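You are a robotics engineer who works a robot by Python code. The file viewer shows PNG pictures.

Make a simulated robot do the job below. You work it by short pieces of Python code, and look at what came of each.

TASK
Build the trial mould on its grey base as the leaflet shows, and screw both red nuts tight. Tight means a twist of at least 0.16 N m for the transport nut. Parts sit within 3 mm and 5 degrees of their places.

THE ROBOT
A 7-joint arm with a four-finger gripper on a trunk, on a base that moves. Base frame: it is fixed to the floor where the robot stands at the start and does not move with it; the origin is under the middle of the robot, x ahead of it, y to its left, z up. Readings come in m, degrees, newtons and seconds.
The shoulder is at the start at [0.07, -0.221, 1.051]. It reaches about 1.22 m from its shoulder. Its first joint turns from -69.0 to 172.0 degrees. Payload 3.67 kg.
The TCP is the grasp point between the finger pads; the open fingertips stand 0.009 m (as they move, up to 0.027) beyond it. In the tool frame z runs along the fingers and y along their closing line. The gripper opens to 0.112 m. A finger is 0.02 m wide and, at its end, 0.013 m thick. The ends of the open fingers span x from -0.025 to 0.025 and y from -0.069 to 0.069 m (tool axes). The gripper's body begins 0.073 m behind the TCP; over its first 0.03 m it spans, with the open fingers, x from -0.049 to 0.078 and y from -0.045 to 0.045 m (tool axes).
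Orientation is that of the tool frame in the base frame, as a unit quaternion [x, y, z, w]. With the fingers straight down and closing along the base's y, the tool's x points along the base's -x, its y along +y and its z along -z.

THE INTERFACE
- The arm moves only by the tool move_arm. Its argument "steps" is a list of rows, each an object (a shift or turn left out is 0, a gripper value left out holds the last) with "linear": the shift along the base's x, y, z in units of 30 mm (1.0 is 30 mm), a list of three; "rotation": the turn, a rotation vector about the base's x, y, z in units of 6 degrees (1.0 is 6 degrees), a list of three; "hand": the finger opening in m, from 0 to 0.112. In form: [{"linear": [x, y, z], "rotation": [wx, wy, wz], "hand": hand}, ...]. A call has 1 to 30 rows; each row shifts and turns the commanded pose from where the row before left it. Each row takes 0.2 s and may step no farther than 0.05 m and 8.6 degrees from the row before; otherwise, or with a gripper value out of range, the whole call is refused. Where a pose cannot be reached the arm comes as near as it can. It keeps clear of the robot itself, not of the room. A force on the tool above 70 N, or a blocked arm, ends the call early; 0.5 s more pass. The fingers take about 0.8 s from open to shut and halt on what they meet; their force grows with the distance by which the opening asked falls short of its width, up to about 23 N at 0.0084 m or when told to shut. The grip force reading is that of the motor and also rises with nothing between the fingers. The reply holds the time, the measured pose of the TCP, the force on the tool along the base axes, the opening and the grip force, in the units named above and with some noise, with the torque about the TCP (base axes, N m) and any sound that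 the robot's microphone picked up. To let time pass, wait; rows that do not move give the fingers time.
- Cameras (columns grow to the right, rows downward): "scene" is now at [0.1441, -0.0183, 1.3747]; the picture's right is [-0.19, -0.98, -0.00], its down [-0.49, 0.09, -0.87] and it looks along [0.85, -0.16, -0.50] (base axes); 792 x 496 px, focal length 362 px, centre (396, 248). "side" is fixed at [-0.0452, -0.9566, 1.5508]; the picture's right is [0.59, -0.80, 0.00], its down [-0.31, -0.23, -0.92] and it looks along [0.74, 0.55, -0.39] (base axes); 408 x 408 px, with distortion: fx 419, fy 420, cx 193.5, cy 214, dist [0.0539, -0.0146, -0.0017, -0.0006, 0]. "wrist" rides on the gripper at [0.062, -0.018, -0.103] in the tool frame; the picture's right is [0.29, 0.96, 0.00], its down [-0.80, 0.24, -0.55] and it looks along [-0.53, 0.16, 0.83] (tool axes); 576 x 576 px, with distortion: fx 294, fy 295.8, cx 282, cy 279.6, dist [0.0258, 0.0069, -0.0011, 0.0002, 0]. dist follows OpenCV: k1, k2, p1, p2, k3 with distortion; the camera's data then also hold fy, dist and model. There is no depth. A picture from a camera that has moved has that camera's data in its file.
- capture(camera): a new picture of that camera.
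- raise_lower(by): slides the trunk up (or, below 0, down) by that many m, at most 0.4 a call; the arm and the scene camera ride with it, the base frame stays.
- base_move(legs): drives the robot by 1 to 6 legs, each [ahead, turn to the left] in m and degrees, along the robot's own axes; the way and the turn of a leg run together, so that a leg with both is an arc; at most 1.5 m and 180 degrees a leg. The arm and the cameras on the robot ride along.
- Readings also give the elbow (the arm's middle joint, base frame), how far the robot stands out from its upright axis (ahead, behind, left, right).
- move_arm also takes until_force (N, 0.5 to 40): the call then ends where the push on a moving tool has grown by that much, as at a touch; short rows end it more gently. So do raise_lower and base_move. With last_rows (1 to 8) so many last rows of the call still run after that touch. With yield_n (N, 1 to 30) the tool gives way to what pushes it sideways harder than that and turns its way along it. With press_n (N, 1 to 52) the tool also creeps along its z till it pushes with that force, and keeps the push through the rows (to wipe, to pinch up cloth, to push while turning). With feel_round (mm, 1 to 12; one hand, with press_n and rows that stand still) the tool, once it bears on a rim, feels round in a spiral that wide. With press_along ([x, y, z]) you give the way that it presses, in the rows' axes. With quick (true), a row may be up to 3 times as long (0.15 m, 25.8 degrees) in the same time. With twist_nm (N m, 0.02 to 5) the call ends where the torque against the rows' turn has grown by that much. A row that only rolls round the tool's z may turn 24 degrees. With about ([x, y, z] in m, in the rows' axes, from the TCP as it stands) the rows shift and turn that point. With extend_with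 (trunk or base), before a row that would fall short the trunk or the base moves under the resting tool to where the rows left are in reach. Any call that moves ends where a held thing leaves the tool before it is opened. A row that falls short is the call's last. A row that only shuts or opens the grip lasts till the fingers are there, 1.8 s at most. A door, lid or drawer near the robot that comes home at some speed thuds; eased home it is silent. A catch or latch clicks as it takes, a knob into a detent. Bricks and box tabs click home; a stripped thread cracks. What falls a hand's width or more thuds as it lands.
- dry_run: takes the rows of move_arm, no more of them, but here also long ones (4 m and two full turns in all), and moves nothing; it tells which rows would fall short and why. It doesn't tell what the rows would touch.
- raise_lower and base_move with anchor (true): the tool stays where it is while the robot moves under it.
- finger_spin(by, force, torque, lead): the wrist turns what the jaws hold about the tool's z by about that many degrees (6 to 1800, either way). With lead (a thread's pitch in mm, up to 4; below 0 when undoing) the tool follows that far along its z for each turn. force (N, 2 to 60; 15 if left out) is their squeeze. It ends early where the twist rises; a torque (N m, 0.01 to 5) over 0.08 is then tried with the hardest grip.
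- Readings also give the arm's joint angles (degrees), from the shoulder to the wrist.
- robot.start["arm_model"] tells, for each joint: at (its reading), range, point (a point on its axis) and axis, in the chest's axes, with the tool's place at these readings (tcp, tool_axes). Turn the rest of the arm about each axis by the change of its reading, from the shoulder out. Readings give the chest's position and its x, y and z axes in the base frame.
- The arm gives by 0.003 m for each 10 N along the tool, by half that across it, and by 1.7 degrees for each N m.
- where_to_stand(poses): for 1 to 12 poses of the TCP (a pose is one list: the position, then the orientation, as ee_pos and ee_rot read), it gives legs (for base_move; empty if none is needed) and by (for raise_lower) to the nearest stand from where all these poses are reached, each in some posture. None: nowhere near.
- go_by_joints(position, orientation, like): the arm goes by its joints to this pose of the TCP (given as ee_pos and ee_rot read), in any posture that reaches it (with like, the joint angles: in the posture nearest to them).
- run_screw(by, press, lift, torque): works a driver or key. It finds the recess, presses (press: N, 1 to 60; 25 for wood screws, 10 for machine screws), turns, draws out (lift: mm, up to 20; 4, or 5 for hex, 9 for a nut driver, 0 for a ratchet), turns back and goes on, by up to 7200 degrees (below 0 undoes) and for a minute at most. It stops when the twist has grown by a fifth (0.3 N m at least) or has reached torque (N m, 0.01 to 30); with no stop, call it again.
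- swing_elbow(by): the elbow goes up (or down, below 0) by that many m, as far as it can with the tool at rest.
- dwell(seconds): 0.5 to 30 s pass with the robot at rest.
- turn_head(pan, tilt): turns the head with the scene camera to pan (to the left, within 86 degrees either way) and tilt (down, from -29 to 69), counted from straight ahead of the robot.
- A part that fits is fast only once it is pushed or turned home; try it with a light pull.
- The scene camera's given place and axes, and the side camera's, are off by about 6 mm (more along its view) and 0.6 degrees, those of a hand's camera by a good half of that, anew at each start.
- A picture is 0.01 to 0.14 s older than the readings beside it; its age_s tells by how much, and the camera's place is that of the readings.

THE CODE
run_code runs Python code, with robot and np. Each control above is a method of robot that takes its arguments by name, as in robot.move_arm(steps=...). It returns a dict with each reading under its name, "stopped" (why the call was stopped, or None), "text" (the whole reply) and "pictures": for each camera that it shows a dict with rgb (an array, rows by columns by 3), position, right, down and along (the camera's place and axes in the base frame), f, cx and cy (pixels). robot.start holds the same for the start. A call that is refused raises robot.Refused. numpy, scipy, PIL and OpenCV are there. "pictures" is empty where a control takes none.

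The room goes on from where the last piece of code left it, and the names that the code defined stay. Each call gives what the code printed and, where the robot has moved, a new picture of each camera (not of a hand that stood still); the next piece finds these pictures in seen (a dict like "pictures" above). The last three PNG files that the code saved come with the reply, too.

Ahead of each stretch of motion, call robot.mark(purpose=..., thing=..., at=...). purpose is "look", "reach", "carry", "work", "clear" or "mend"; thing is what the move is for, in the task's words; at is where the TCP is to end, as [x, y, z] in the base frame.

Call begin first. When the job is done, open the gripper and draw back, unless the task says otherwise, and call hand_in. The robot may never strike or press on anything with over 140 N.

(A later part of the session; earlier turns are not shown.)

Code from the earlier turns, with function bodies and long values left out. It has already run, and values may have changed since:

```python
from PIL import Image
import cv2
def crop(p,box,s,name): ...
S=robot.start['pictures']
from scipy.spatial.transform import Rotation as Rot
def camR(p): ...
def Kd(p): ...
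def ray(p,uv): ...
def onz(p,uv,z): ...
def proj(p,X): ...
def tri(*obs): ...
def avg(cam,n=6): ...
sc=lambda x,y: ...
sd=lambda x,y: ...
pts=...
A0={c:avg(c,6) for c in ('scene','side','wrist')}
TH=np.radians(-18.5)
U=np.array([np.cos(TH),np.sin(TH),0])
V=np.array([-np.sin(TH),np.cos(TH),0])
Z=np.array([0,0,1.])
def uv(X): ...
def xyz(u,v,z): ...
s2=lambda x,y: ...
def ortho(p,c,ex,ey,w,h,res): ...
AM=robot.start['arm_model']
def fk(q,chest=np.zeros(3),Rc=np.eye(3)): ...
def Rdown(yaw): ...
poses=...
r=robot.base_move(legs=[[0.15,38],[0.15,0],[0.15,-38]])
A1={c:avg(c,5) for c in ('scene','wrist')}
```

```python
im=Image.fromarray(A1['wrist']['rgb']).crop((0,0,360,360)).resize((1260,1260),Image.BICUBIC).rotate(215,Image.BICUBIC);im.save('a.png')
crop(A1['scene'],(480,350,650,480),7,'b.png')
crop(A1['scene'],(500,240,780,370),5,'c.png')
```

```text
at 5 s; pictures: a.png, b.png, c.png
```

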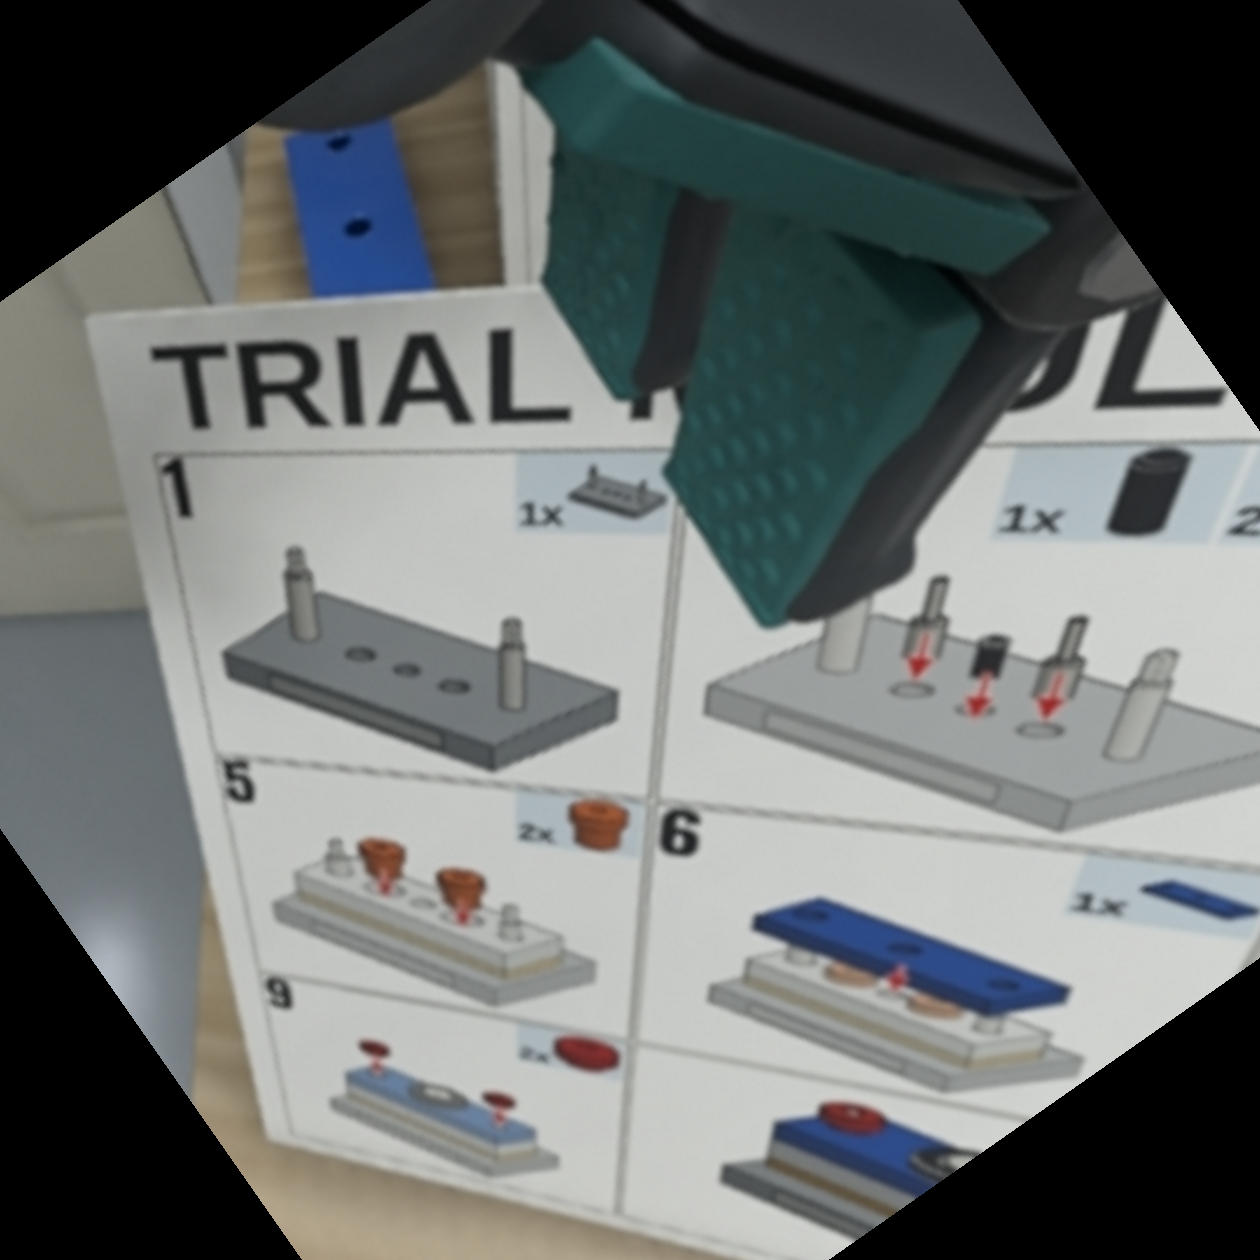

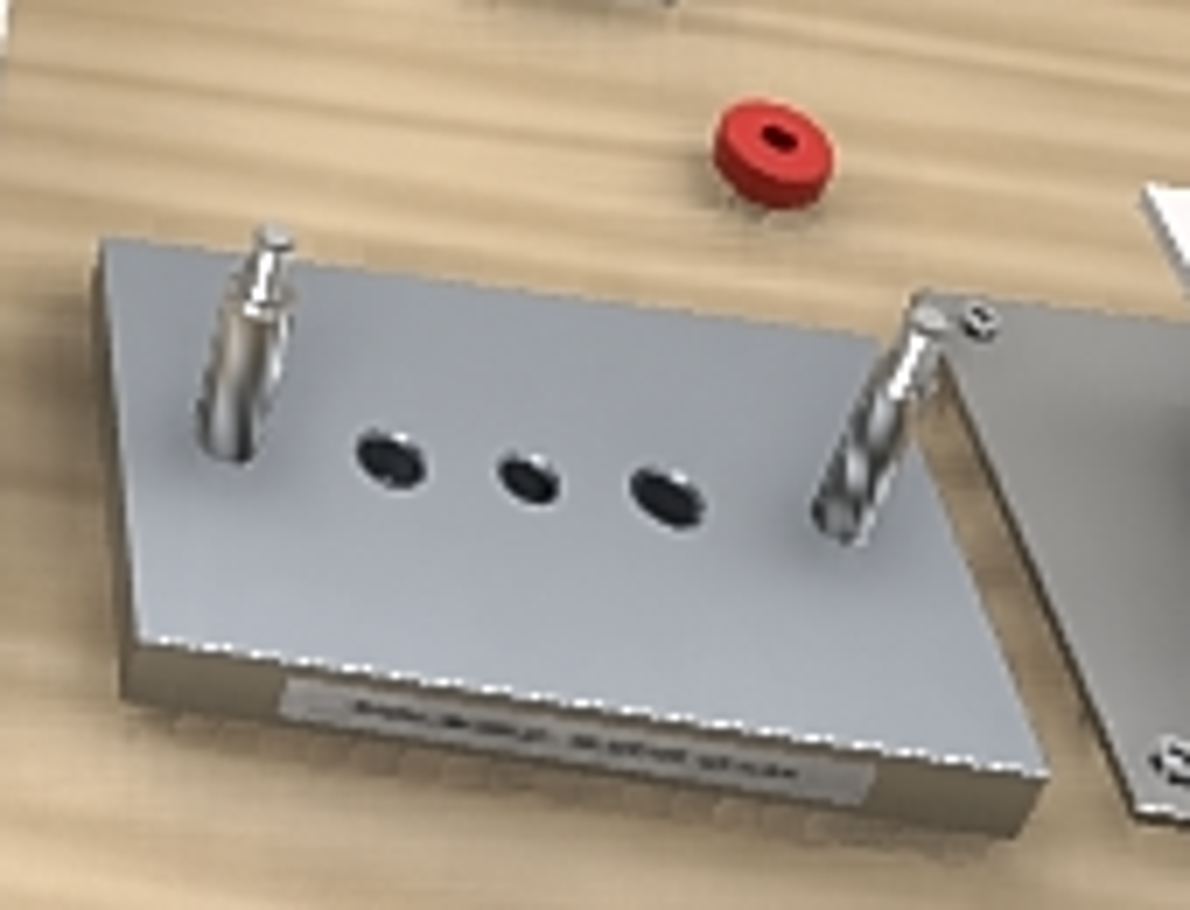

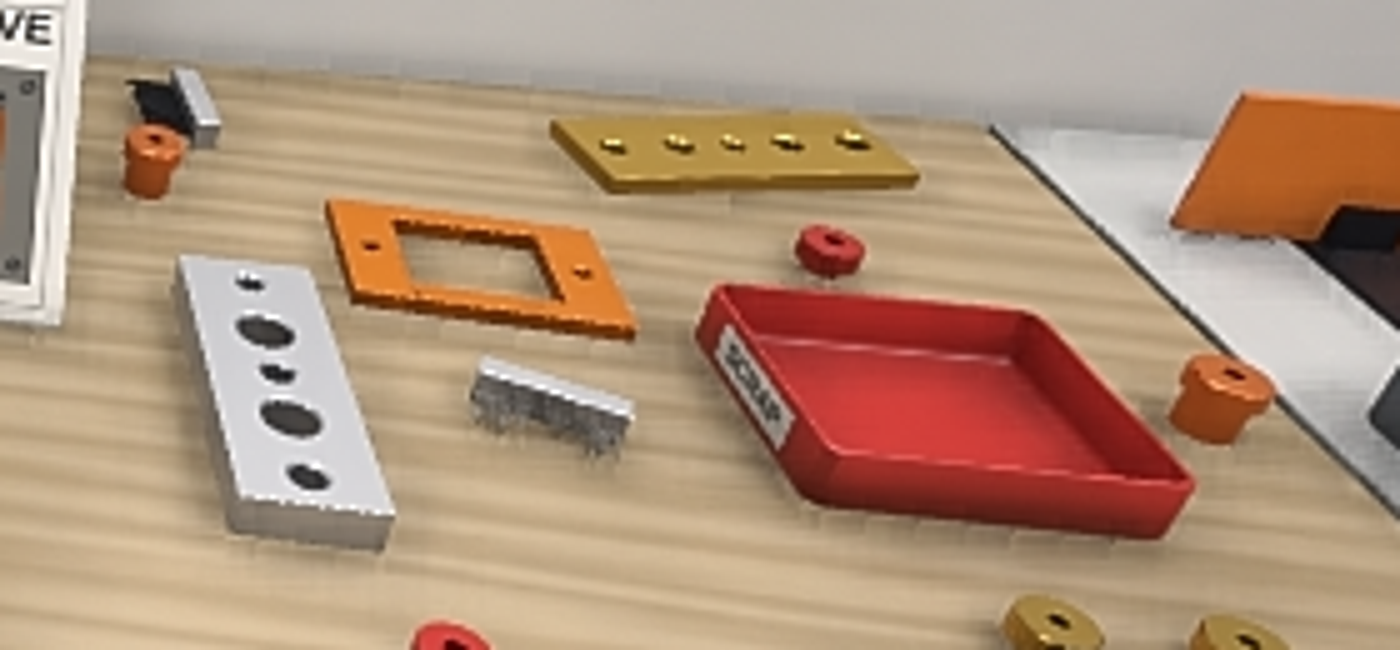

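```python
for i in range(4):
    c=robot.capture(camera='wrist');p=c['pictures']['wrist']
    print(c.keys() if i==0 else '',p['position'],p['right'],p['along'],c.get('ee_pos'),c.get('ee_rot'))
print(r['ee_pos'],r['ee_rot'],r['joint angles'])
b1=lambda x,y:(480+x/7-.5,350+y/7-.5)
sc=lambda x,y:(320+x/5-.5,180+y/5-.5)
sd=lambda x,y:(60+x/4-.5,130+y/4-.5)
for n,a,b,c in [('postL',(197,377),(307,421),b1(272,237)),('postR',(464,400),(381,482),b1(929,318)),('holeM',(331,501),(346,516),b1(528,477)),('chutePostL',(656,352),(461,490),(673,381)),('chuteCorner',(621,478),(405,547),(659,411))]:
    X,e=tri((S['scene'],sc(*a)),(S['side'],sd(*b)),(A1['scene'],c));print(n,X,uv(X),e)
for n,a,b,c in [('TR',(339,168),(145.5,175.5),(492,248)),('BR',(323,302),(108,255),(467,465)),('TR2',(403,133),(247,164),(523,169))]:
    X,e=tri((S['scene'],a),(S['side'],b),(A1['scene'],c));print(n,X,uv(X),e)
crop(A1['scene'],(100,0,290,240),5,'a.png')
crop(seen['side'],(50,50,130,160),9,'b.png')
```

```text
dict_keys(['stopped', 'text', 'taken', 'pictures']) [0.9559 0.3121 1.2759] [-0.2925  0.9562  0.0004] [ 0.5295  0.1623 -0.8326] None None
 [0.9559 0.3121 1.2759] [-0.2925  0.9562  0.0004] [ 0.5295  0.1623 -0.8326] None None
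 [0.9559 0.3121 1.2759] [-0.2925  0.9562  0.0004] [ 0.5295  0.1623 -0.8326] None None
 [0.9559 0.3121 1.2759] [-0.2925  0.9562  0.0004] [ 0.5295  0.1623 -0.8326] None None
[1.0185, 0.3304, 1.1728] [-0.002, 1.0, 0.0, -0.001] [162.5, -6.6, 35.5, 92.8, -5.2, -69.3, 37.6]
postL [ 0.8505 -0.0654  0.9533] [0.8273 0.2079 0.9533] [0.0043, 0.0042, 0.0036]
postR [ 0.8095 -0.1818  0.9517] [0.8253 0.0844 0.9517] [0.0029, 0.0048, 0.003]
holeM [ 0.8296 -0.1232  0.8921] [0.8258 0.1464 0.8921] [0.0036, 0.0033, 0.0028]
chutePostL [ 0.8029 -0.2654  0.9714] [0.8456 0.0031 0.9714] [0.004, 0.0027, 0.0031]
chuteCorner [ 0.7769 -0.2405  0.9306] [0.8131 0.0185 0.9306] [0.0074, 0.0098, 0.0125]
TR [ 0.935  -0.0386  1.13  ] [0.8989 0.2601 1.13  ] [0.0048, 0.0033, 0.0036]
BR [0.7989 0.0227 0.872 ] [0.7504 0.275  0.872 ] [0.0036, 0.0038, 0.0026]
TR2 [ 1.2443 -0.2468  1.1322] [1.2583 0.1608 1.1322] [0.0057, 0.0025, 0.0045]
at 5 s; pictures: a.png, b.png
```

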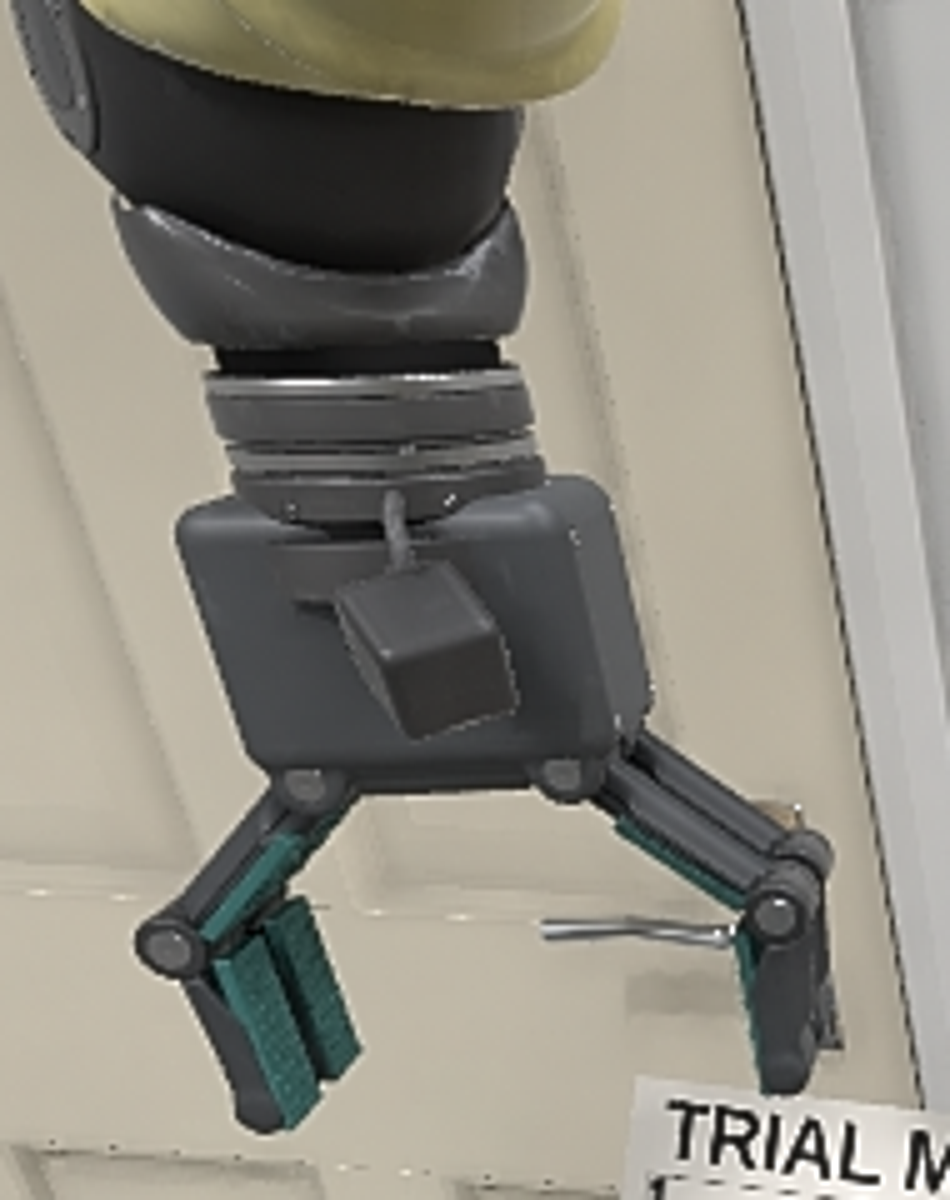

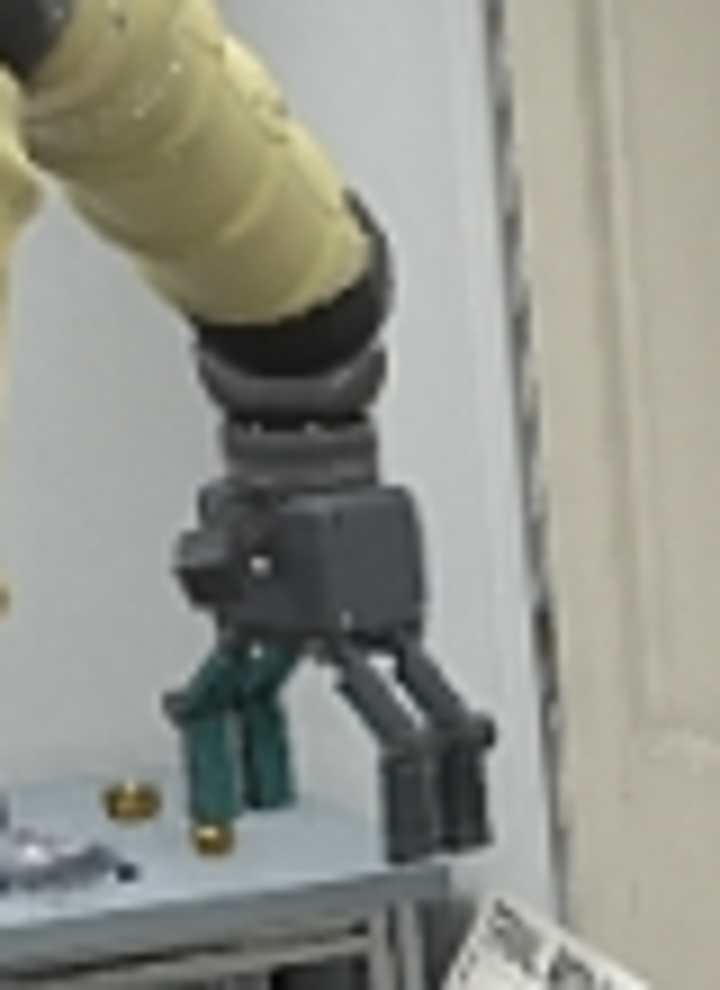

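```python
from scipy.interpolate import CubicSpline,PchipInterpolator
import pickle
Rt0=np.array(robot.start['chest axes']).T@np.array(AM['tool_axes']).T
u_,_,vt_=np.linalg.svd(Rt0);Rt0=u_@vt_
R_tc=Rt0.T@camR(S['wrist']); p_tc=np.array([0.0622,-0.0178,-0.1029])
def tool_of(p):
    Rt=camR(p)@R_tc.T; return np.array(p['position'])-Rt@p_tc,Rt
def pose():
    return tool_of(robot.capture(camera='wrist')['pictures']['wrist'])
def RT(yaw): return Rdown(yaw-18.5).as_matrix()   # yaw relative to the table
def yaw_of(Rt):
    x=-Rt[:,0]; return np.degrees(np.arctan2(x@V,x@U))
def show(r=None):
    P,Rt=pose()
    print('TCP uvz',uv(P),'yaw %.2f'%yaw_of(Rt),'zaxis',uv(Rt[:,2]))
    if r: print({k:r.get(k) for k in ('stopped','time_s','ft_force','wrist_torque','opening','gripper_force','joint angles','elbow')},[l for l in r['text'].split('\n') if not any(l.startswith(k) for k in robot.start.keys())])
def mkrows(Ps,Rs,hands=None):
    rows=[]
    for i in range(1,len(Ps)):
        row={'linear':[float(x) for x in (Ps[i]-Ps[i-1])/.03],'rotation':[float(x) for x in np.degrees(Rot.from_matrix(Rs[i]@Rs[i-1].T).as_rotvec())/6]}
        if hands is not None and hands[i] is not None: row['hand']=float(hands[i])
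        rows.append(row)
    return rows
def plan(wps,hand=None,hand_at=0.0,vmax=.04,wmax=8.0,Rend=None,nmin=2):
    """wps: (u,v,z,yaw) list; smooth, no overshoot"""
    P,Rt=pose();y0=yaw_of(Rt)
    y0+=360*round((YAW[0]-y0)/360)
    W=np.array([list(uv(P))+[y0]]+[list(w) for w in wps],float)
    d=np.maximum(np.linalg.norm(np.diff(W[:,:3],axis=0),axis=1)/vmax,abs(np.diff(W[:,3]))/wmax)+1e-6
    s=np.r_[0,np.cumsum(d)];f=PchipInterpolator(s,W)
    ss=np.linspace(0,s[-1],600);D=f(ss)
    c=np.r_[0,np.cumsum(np.maximum(np.linalg.norm(np.diff(D[:,:3],axis=0),axis=1)/vmax,abs(np.diff(D[:,3]))/wmax))]
    n=nmin
    while True:
        k=np.arange(n);w=np.minimum(1,np.minimum(k+1,n-k)/2.6)
        if w.sum()>=c[-1]: break
        n+=1
    t=np.r_[0,np.cumsum(w)]/w.sum()
    Q=f(np.interp(t*c[-1],c,ss));Q[0]=W[0];Q[-1]=W[-1]
    e0=Rot.from_matrix(Rt@RT(y0).T).as_rotvec()
    e1=np.zeros(3) if Rend is None else Rot.from_matrix(Rend@RT(W[-1,3]).T).as_rotvec()
    Ps=[xyz(*q[:3]) for q in Q];Rs=[Rot.from_rotvec(e0*(1-a)+e1*a).as_matrix()@RT(q[3]) for q,a in zip(Q,t)]
    return mkrows(Ps,Rs,[hand if a>=hand_at else None for a in t]),Q
YAW=[18.5]
def go(wps,**k):
    mk={a:k.pop(a) for a in list(k) if a in('until_force',)}
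    rows,Q=plan(wps,**k)
    d=robot.dry_run(steps=rows[:30])
    if 'short' in d['text'] and 'no row' not in d['text'].lower() and 'none' not in d['text'].lower():
        print('DRY:',d['text']); raise RuntimeError('dry run')
    for i in range(0,len(rows),30):
        r=robot.move_arm(steps=rows[i:i+30],**mk)
        if r['stopped']: break
    YAW[0]=wps[-1][3]
    show(r);return r
WV={}
def snap(name,n=3):
    p=avg('wrist',n);WV[name]=p;pickle.dump(WV,open('wv.pkl','wb'));return p
def mark(purpose,thing,w): robot.mark(purpose=purpose,thing=thing,at=[float(x) for x in xyz(*w[:3])])
WV['s1']=A1['wrist']
mark('reach','black pin',(1.07,.40,.91))
r=robot.turn_head(pan=-35,tilt=50)
r=robot.raise_lower(by=0.22,anchor=True);show(r)
rows,Q=plan([(.97,.52,1.205,9),(1.07,.402,1.08,0)]);print(Q);print(robot.dry_run(steps=rows))
```

```text
TCP uvz [0.8605 0.6372 1.1736] yaw 18.79 zaxis [ 0.0005  0.0012 -1.    ]
{'stopped': None, 'time_s': 10.2, 'ft_force': [-0.8, 1.3, 0.1], 'wrist_torque': [0.0, -0.02, -0.05], 'opening': 0.112, 'gripper_force': 0.0, 'joint angles': [152.6, -12.4, 32.4, 104.6, -6.9, -46.1, 38.9], 'elbow': [0.7301, 0.1015, 1.6987]} []
[[ 0.8605  0.6372  1.1736 18.7878]
 [ 0.8691  0.6282  1.1797 18.016 ]
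 [ 0.887   0.6095  1.1899 16.4204]
 [ 0.9111  0.5842  1.1989 14.2722]
 [ 0.9355  0.558   1.2035 12.0877]
 [ 0.9599  0.5314  1.2049  9.9095]
 [ 0.9837  0.5045  1.2027  7.7683]
 [ 1.0058  0.4793  1.1895  5.7904]
 [ 1.0248  0.4571  1.1684  4.0758]
 [ 1.0412  0.4376  1.1428  2.5977]
 [ 1.0555  0.4201  1.1146  1.307 ]
 [ 1.0654  0.4078  1.0917  0.4166]
 [ 1.07    0.402   1.08    0.    ]]
{'stopped': None, 'text': 'every row is in reach', 'every row is in reach': '', 'pictures': {}}
at 10 s; pictures: scene, wrist, side
```

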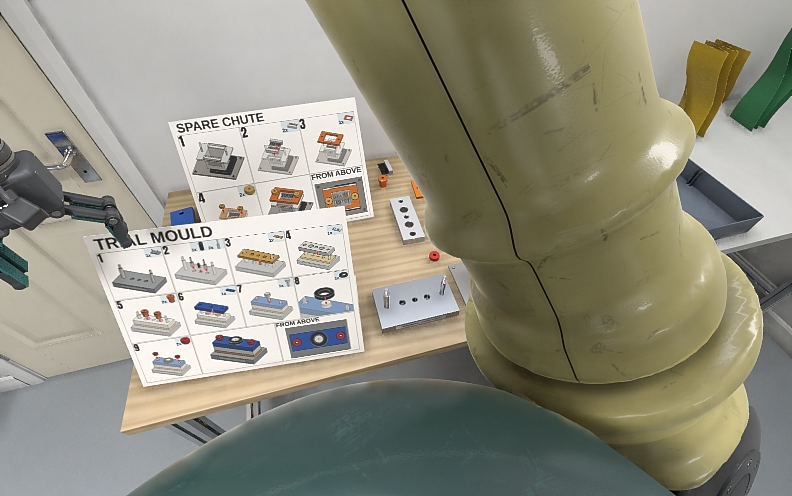

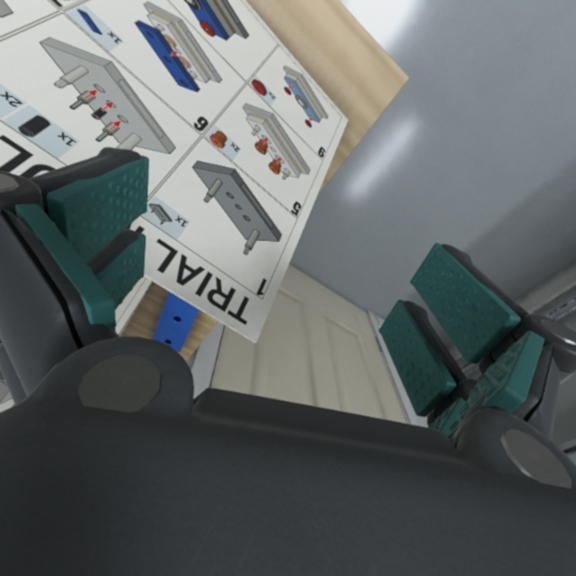

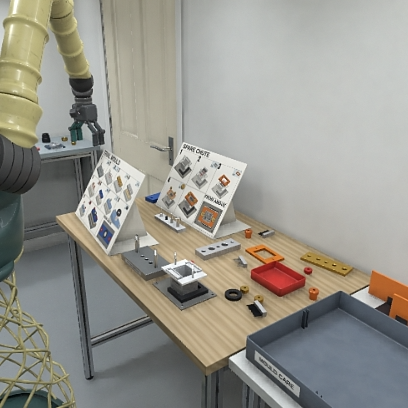

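```python
def go(wps,**k):
    mk={a:k.pop(a) for a in list(k) if a in('until_force',)}
    rows,Q=plan(wps,**k)
    for i in range(0,len(rows),30):
        d=robot.dry_run(steps=rows[i:i+30])
        if 'every row is in reach' not in d['text']:
            print('DRY:',d['text']); raise RuntimeError('dry run')
        r=robot.move_arm(steps=rows[i:i+30],**mk)
        if r['stopped']: break
    YAW[0]=wps[-1][3]
    show(r);return r
SC2=avg('scene',4)
mark('reach','black pin',(1.07,.40,.91))
r=go([(.97,.52,1.205,9),(1.07,.402,1.06,0)])
p=snap('r1')
Image.fromarray(ortho(p,xyz(1.055,.38,.882),-V,-U,1000,600,.00025)).save('a.png')
```

```text
TCP uvz [1.0698 0.4024 1.0603] yaw 0.02 zaxis [-0.0004 -0.003  -1.    ]
{'stopped': None, 'time_s': 13.0, 'ft_force': [0.4, -0.3, -0.5], 'wrist_torque': [0.03, 0.06, 0.03], 'opening': 0.112, 'gripper_force': 0.2, 'joint angles': [139.3, 2.7, 10.3, 103.4, -14.5, -37.7, 36.6], 'elbow': [0.8353, -0.0476, 1.642]} ["joints allow a turn about the tool's z of: [90.0, -250.0]"]
at 13 s; pictures: scene, wrist, side, a.png
```

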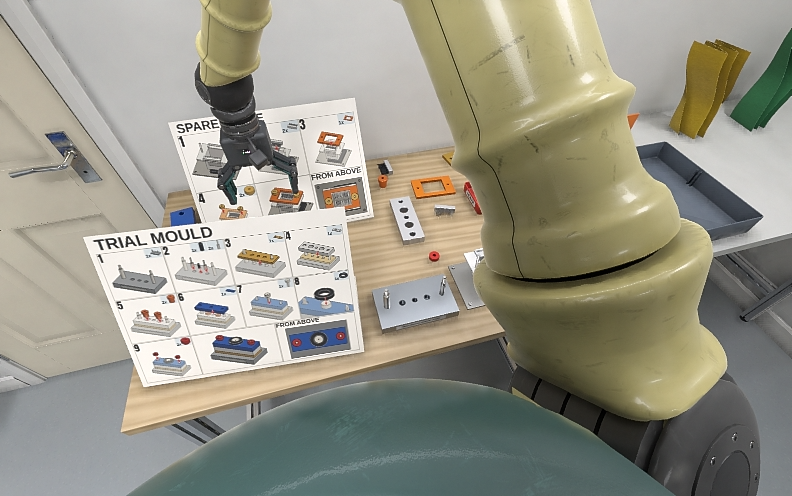

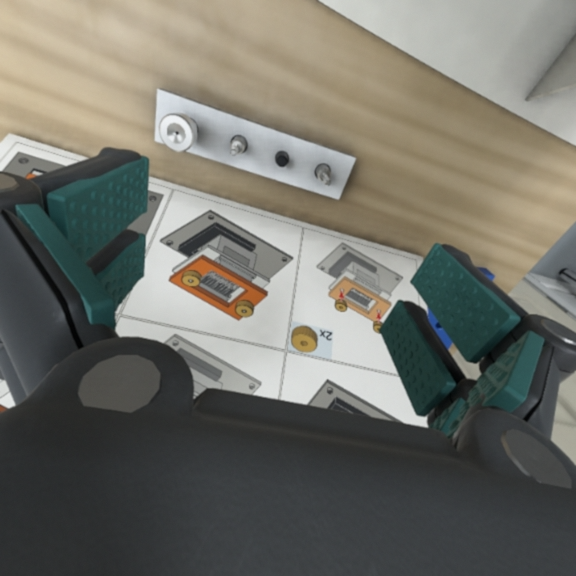

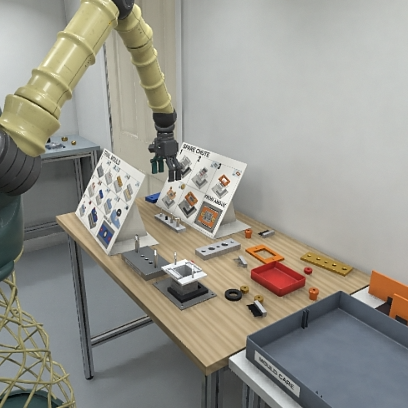

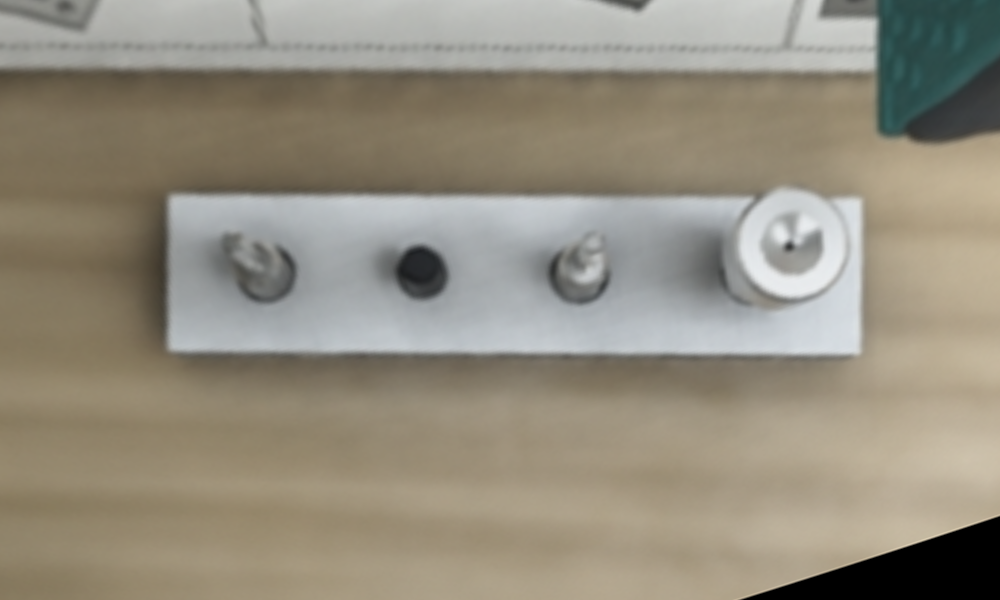

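```python
mark('reach','black pin',(1.077,.3995,.91))
r=go([(1.076,.3995,0.955,0)],hand=0.022,vmax=.025)
p=snap('r2')
Image.fromarray(ortho(p,xyz(1.055,.38,.882),-V,-U,1000,600,.00025)).save('a.png')
crop(p,(150,100,430,400),4,'b.png')
crop(WV['r1'],(140,70,380,220),5,'c.png')
```

```text
TCP uvz [1.0756 0.3993 0.9546] yaw 0.00 zaxis [-0.0032  0.0074 -1.    ]
{'stopped': None, 'time_s': 14.6, 'ft_force': [-0.3, -1.2, -0.6], 'wrist_torque': [-0.01, 0.01, 0.0], 'opening': 0.0223, 'gripper_force': 0.0, 'joint angles': [130.0, 1.5, 8.6, 101.7, -14.7, -29.6, 36.1], 'elbow': [0.89, -0.0385, 1.5764]} ["joints allow a turn about the tool's z of: [120.0, -250.0]"]
at 15 s; pictures: scene, wrist, side, a.png, b.png, c.png
```

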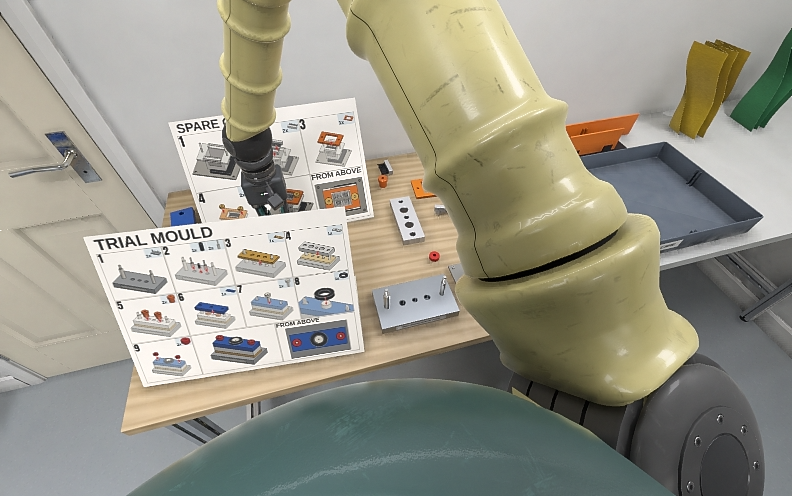

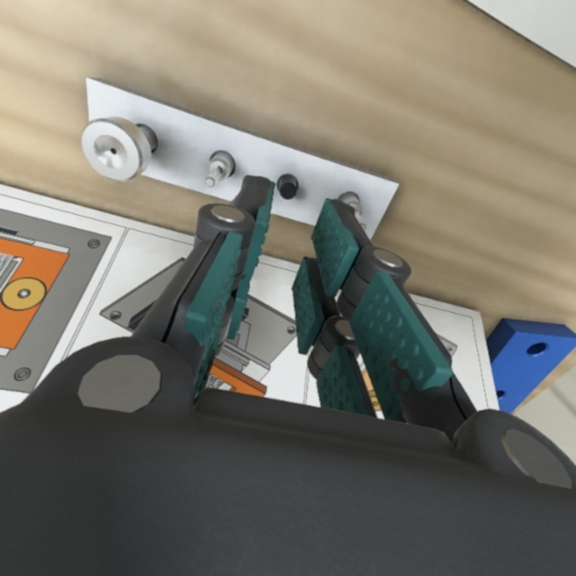

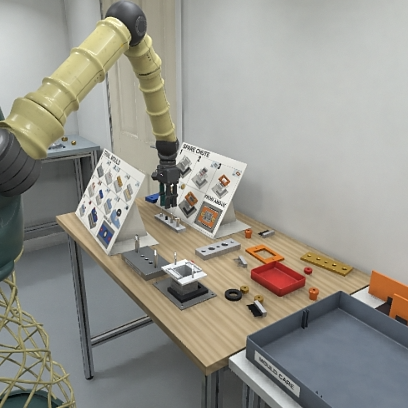

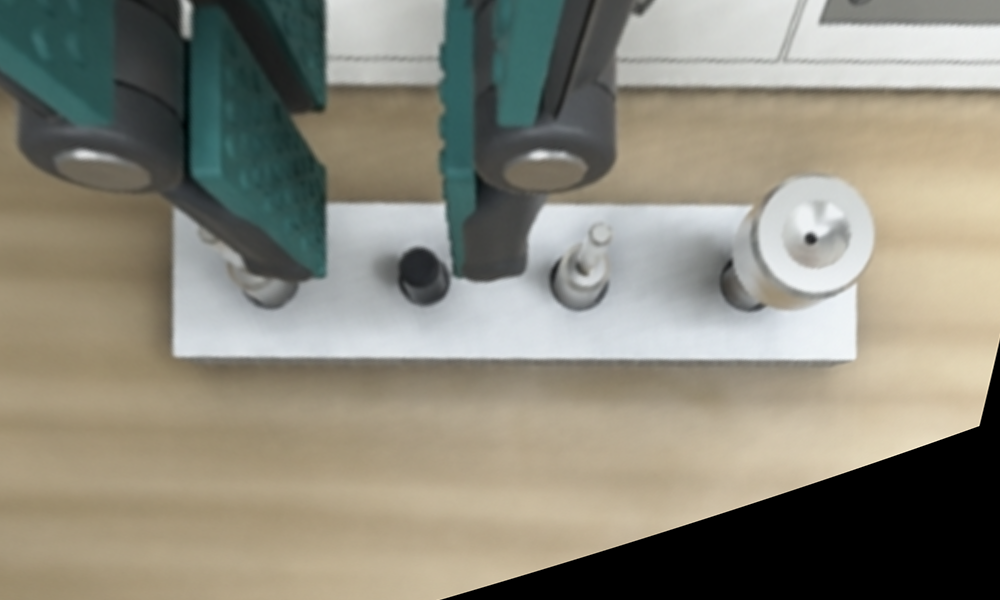

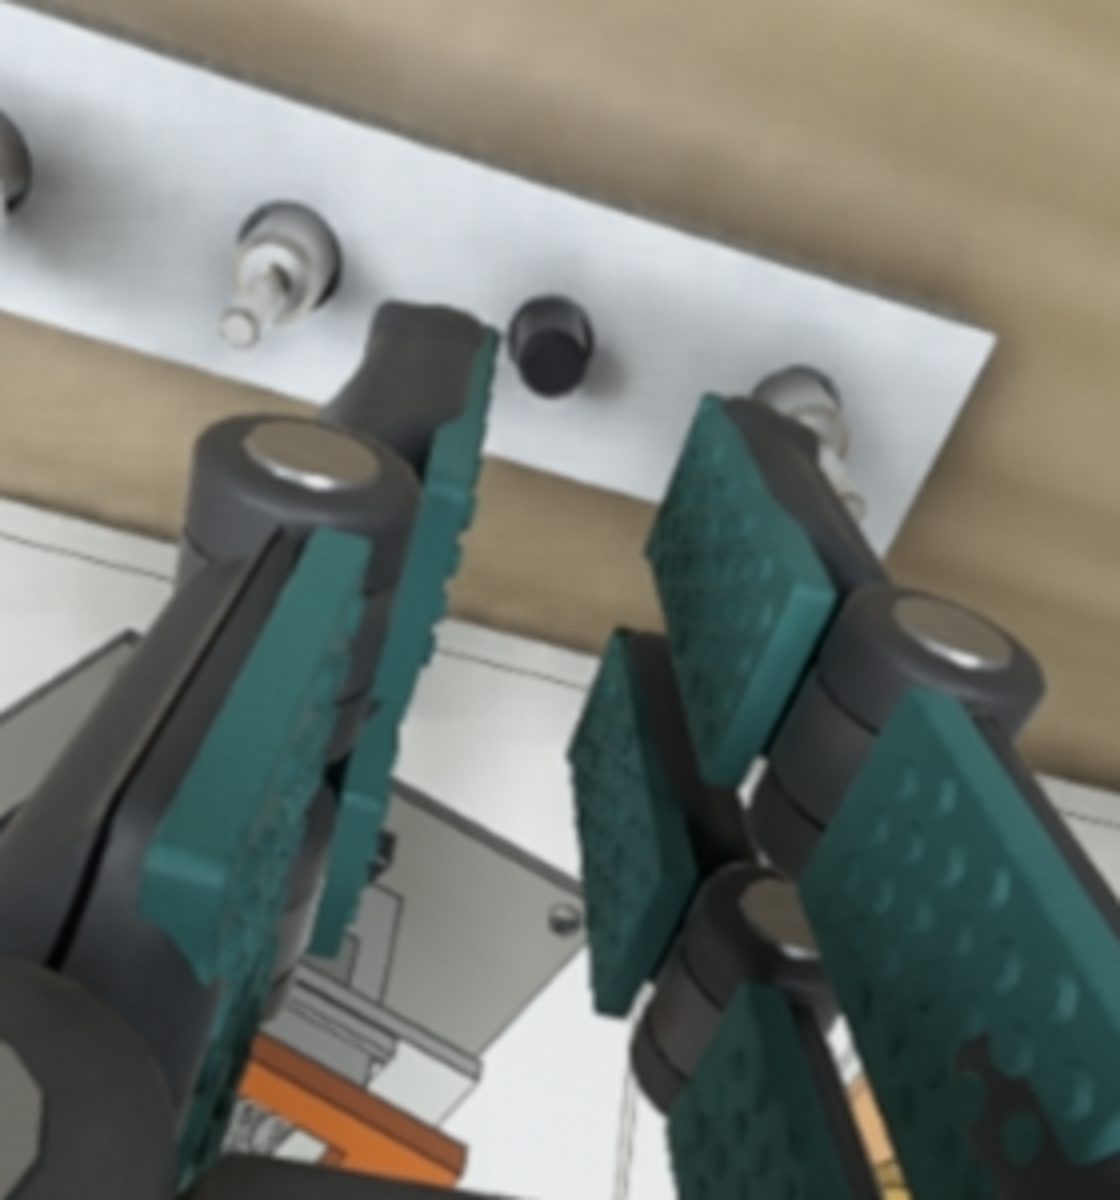

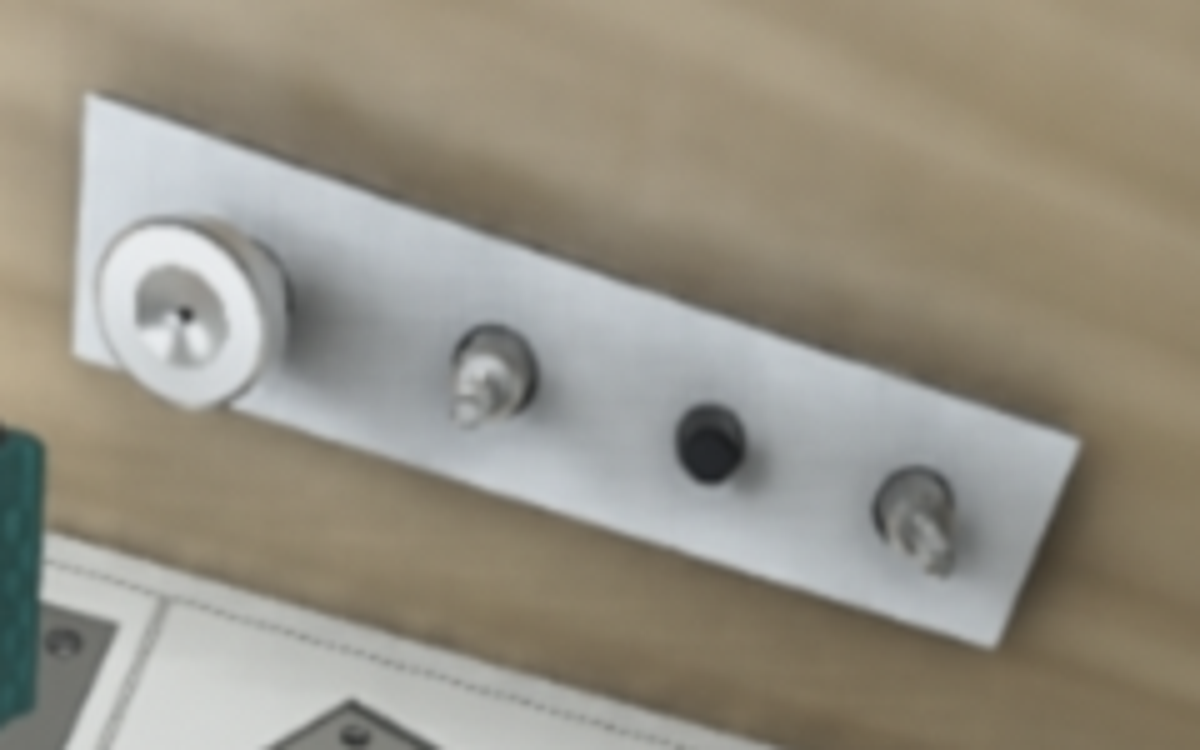

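```python
from scipy.optimize import least_squares
KW,DW=Kd(S['wrist'])
def pc(Xc):
    Xc=np.atleast_2d(Xc);x=Xc[:,0]/Xc[:,2];y=Xc[:,1]/Xc[:,2];r2=x*x+y*y;d=DW
    g=1+d[0]*r2+d[1]*r2**2
    return np.c_[KW[0,0]*(x*g+2*d[2]*x*y+d[3]*(r2+2*x*x))+KW[0,2],KW[1,1]*(y*g+d[2]*(r2+2*y*y)+2*d[3]*x*y)+KW[1,2]]
def cp(x0,y0,s): return lambda x,y:(x0+x/s-.5,y0+y/s-.5)
o=cp(0,120,2.4);n2=cp(150,100,4)
pad=[((.025,-.056,0),o(357,89)),((.005,-.056,0),o(354,220)),((-.005,-.056,0),o(349,277)),((.025,.056,0),o(1047,296)),((.005,.056,0),o(986,387)),((-.005,.056,0),o(956,432)),((-.025,.056,0),o(909,503)),
((.025,-.01115,1),n2(499,330)),((.025,.01115,1),n2(705,392)),((.005,.01115,1),n2(644,552)),((-.005,.01115,1),n2(614,630)),((-.025,.01115,1),n2(567,753))]
def padres(x,e):
    Rc=Rot.from_rotvec(x[3:6]).as_matrix()@R_tc;c=p_tc+x[:3]
    X=np.array([[a[0],a[1]+np.sign(a[1])*e[2],e[int(a[2])]] for a,b in pad])
    return (pc((X-c)@Rc)-np.array([b for a,b in pad])).ravel()
f=lambda x:np.r_[padres(x,x[6:])/.5,x[:3]/.003,x[3:6]/.006,(x[6]-.009)/.0007,(x[7]-.026)/.002,x[8]/.0007]
s=least_squares(f,np.r_[np.zeros(6),.009,.026,0]);print(s.x,padres(s.x,s.x[6:]),np.sqrt(np.diag(np.linalg.inv(s.jac.T@s.jac))))
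CAL=s.x[:6].copy()
def cal(p,C=None):
    C=CAL if C is None else C
    P,Rt=tool_of(p);q=dict(p);Rc=Rt@Rot.from_rotvec(C[3:6]).as_matrix()@R_tc
    q['position']=P+Rt@(p_tc+C[:3]);q['right'],q['down'],q['along']=Rc.T;return q
crop(WV['r2'],(70,60,410,240),4,'a.png')
sift=cv2.SIFT_create(contrastThreshold=.015)
def feats(p):
    g=cv2.resize(cv2.cvtColor(p['rgb'],cv2.COLOR_RGB2GRAY),None,fx=2,fy=2,interpolation=cv2.INTER_CUBIC)
    k,d=sift.detectAndCompute(g,None);return np.array([(np.array(a.pt)-.25+.5)/2-.5 for a in k]),d
def match(a,b):
    (ka,da),(kb,db)=feats(a),feats(b)
    m=[x for x,y in cv2.BFMatcher().knnMatch(da,db,k=2) if x.distance<.75*y.distance]
    out=[]
    for x in m:
        X,e=tri((cal(a),ka[x.queryIdx]),(cal(b),kb[x.trainIdx]))
        if e[0]<.001 and np.linalg.norm(ka[x.queryIdx]-kb[x.trainIdx])>3 and .85<X[2]<1.14: out.append((ka[x.queryIdx],kb[x.trainIdx],X,e[0]))
    return out
M=match(WV['r1'],WV['r2'])
for m in M: print(m[0].round(1),m[1].round(1),uv(m[2]),m[3])
```

```text
[-0.0031 -0.0007  0.0035 -0.0017 -0.0025  0.0024  0.0088  0.0261  0.0004] [-0.0807  0.5512 -0.7483  0.0518  0.4267 -0.4625 -0.4487 -0.7212 -0.8517  0.8373  0.3604 -0.5654 -0.058   0.7191  0.5407 -0.3042  0.4296 -0.2232  0.0226
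  0.5278  0.5966 -0.9357 -0.0429  0.5931] [0.0005 0.0006 0.0008 0.0042 0.0047 0.0021 0.0006 0.0007 0.0001]
[143.4  82.2] [66.1 66.7] [1.0454 0.2733 0.8616] 0.0009
[160.7 195.7] [107.8 238.5] [1.1333 0.2955 0.8734] 0.0006
[160.7 195.7] [107.8 238.5] [1.1333 0.2955 0.8734] 0.0006
[161.2 240. ] [101.5 312.4] [1.1545 0.3124 0.9192] 0.0006
[165.3 100.1] [105.5 100.1] [1.0536 0.2914 0.8618] 0.0
[168.5 243.6] [113.3 317.3] [1.1561 0.319  0.9196] 0.0006
[169.1 187.9] [120.8 226. ] [1.1263 0.3004 0.8655] 0.0008
[169.1 187.9] [120.8 226. ] [1.1263 0.3004 0.8655] 0.0008
[176.5  87.8] [119.8  76.9] [1.0407 0.301  0.8661] 0.0007
[177.2 232.3] [130.7 295.2] [1.1525 0.3213 0.9015] 0.0005
[222.   84.7] [193.   72.4] [1.0272 0.3378 0.8718] 0.0007
[232.6 138.3] [212.7 155.9] [1.0666 0.351  0.8545] 0.0004
[265.7 288.1] [262.8 381.5] [1.1661 0.4135 0.9374] 0.0004
[271.7 278.8] [272.4 364.1] [1.1615 0.4179 0.9267] 0.0002
[287.4  61.5] [295.5  34.5] [0.9986 0.3834 0.8744] 0.0008
[290.9 154.3] [301.9 180.5] [1.0613 0.4073 0.8695] 0.0004
[349.8 160.1] [389.3 187.3] [1.0505 0.4613 0.8688] 0.0006
[349.8 160.1] [389.3 187.3] [1.0505 0.4613 0.8688] 0.0006
[399.4 277.8] [453.1 347.3] [1.1406 0.5534 0.8956] 0.0005
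at 15 s; pictures: a.png
```

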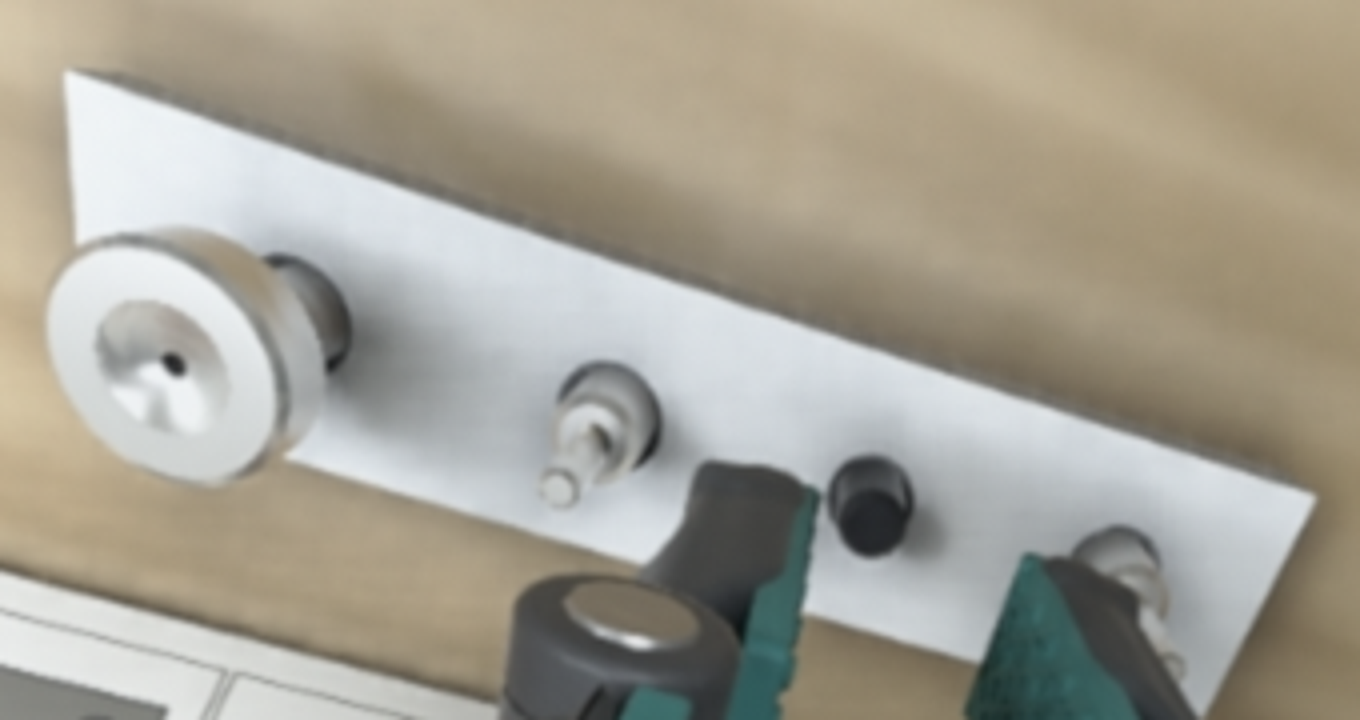

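```python
for i in range(5):
    r=robot.dwell(seconds=.5);P,Rt=pose()
    T,Rf,_=fk(r['joint angles'],np.array(r['chest position']),np.array(r['chest axes']).T)
    print(r['ee_pos'],r['ee_rot'],P,Rot.from_matrix(Rt).as_quat(),T,Rot.from_matrix(Rf).as_quat(),r['chest position'],r['robot x, y, heading'],r['ft_force'],r['wrist_torque'])
print(tool_of(WV['r2'])[0],Rot.from_matrix(tool_of(WV['r2'])[1]).as_quat())
p=snap('r2b')
g=lambda p:cv2.cvtColor(p['rgb'],cv2.COLOR_RGB2GRAY)[60:190,60:240].astype(np.float32)
print(cv2.phaseCorrelate(g(p),g(WV['r2'])))
```

```text
[1.1467, 0.0372, 0.9554] [0.162, 0.987, 0.003, -0.002] [1.1467 0.0376 0.9548] [ 0.1607  0.987   0.0039 -0.0007] [1.145  0.0363 0.954 ] [ 0.1624  0.9867  0.0026 -0.0023] [0.3968, 0.1886, 1.2693] [0.3941, 0.1943, 0.1] [-0.7, -0.7, -1.4] [-0.01, 0.02, 0.0]
[1.1467, 0.0373, 0.9554] [0.162, 0.987, 0.003, -0.002] [1.1468 0.0376 0.9549] [ 0.1607  0.987   0.0038 -0.0007] [1.1451 0.0363 0.954 ] [ 0.1625  0.9867  0.0026 -0.0023] [0.3969, 0.1887, 1.2693] [0.3941, 0.1943, 0.1] [-0.3, 0.0, 0.2] [0.01, 0.01, 0.02]
[1.1467, 0.0373, 0.9554] [0.162, 0.987, 0.003, -0.002] [1.1468 0.0376 0.9548] [ 0.1607  0.987   0.0038 -0.0007] [1.1451 0.0364 0.954 ] [ 0.1625  0.9867  0.0026 -0.0023] [0.3969, 0.1888, 1.2693] [0.3941, 0.1943, 0.1] [0.0, -0.2, -0.2] [0.0, 0.03, 0.02]
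[1.1467, 0.0374, 0.9554] [0.162, 0.987, 0.003, -0.002] [1.1468 0.0376 0.9548] [ 0.1607  0.987   0.0038 -0.0007] [1.1451 0.0364 0.954 ] [ 0.1625  0.9867  0.0026 -0.0023] [0.3969, 0.1888, 1.2693] [0.3941, 0.1943, 0.1] [0.1, 0.1, 0.0] [0.0, 0.0, -0.04]
[1.1467, 0.0373, 0.9554] [0.162, 0.987, 0.003, -0.002] [1.1468 0.0376 0.9548] [ 0.1607  0.987   0.0038 -0.0007] [1.1451 0.0364 0.954 ] [ 0.1625  0.9867  0.0026 -0.0023] [0.3969, 0.1888, 1.2693] [0.3941, 0.1943, 0.1] [0.4, -0.4, -0.5] [0.02, 0.03, 0.03]
[1.1468 0.0374 0.9546] [ 0.1607  0.987   0.0039 -0.001 ]
((-0.5889774916404349, -0.2633486029471044), 1.0397905880335427)
at 17 s; pictures: scene, wrist, side
```

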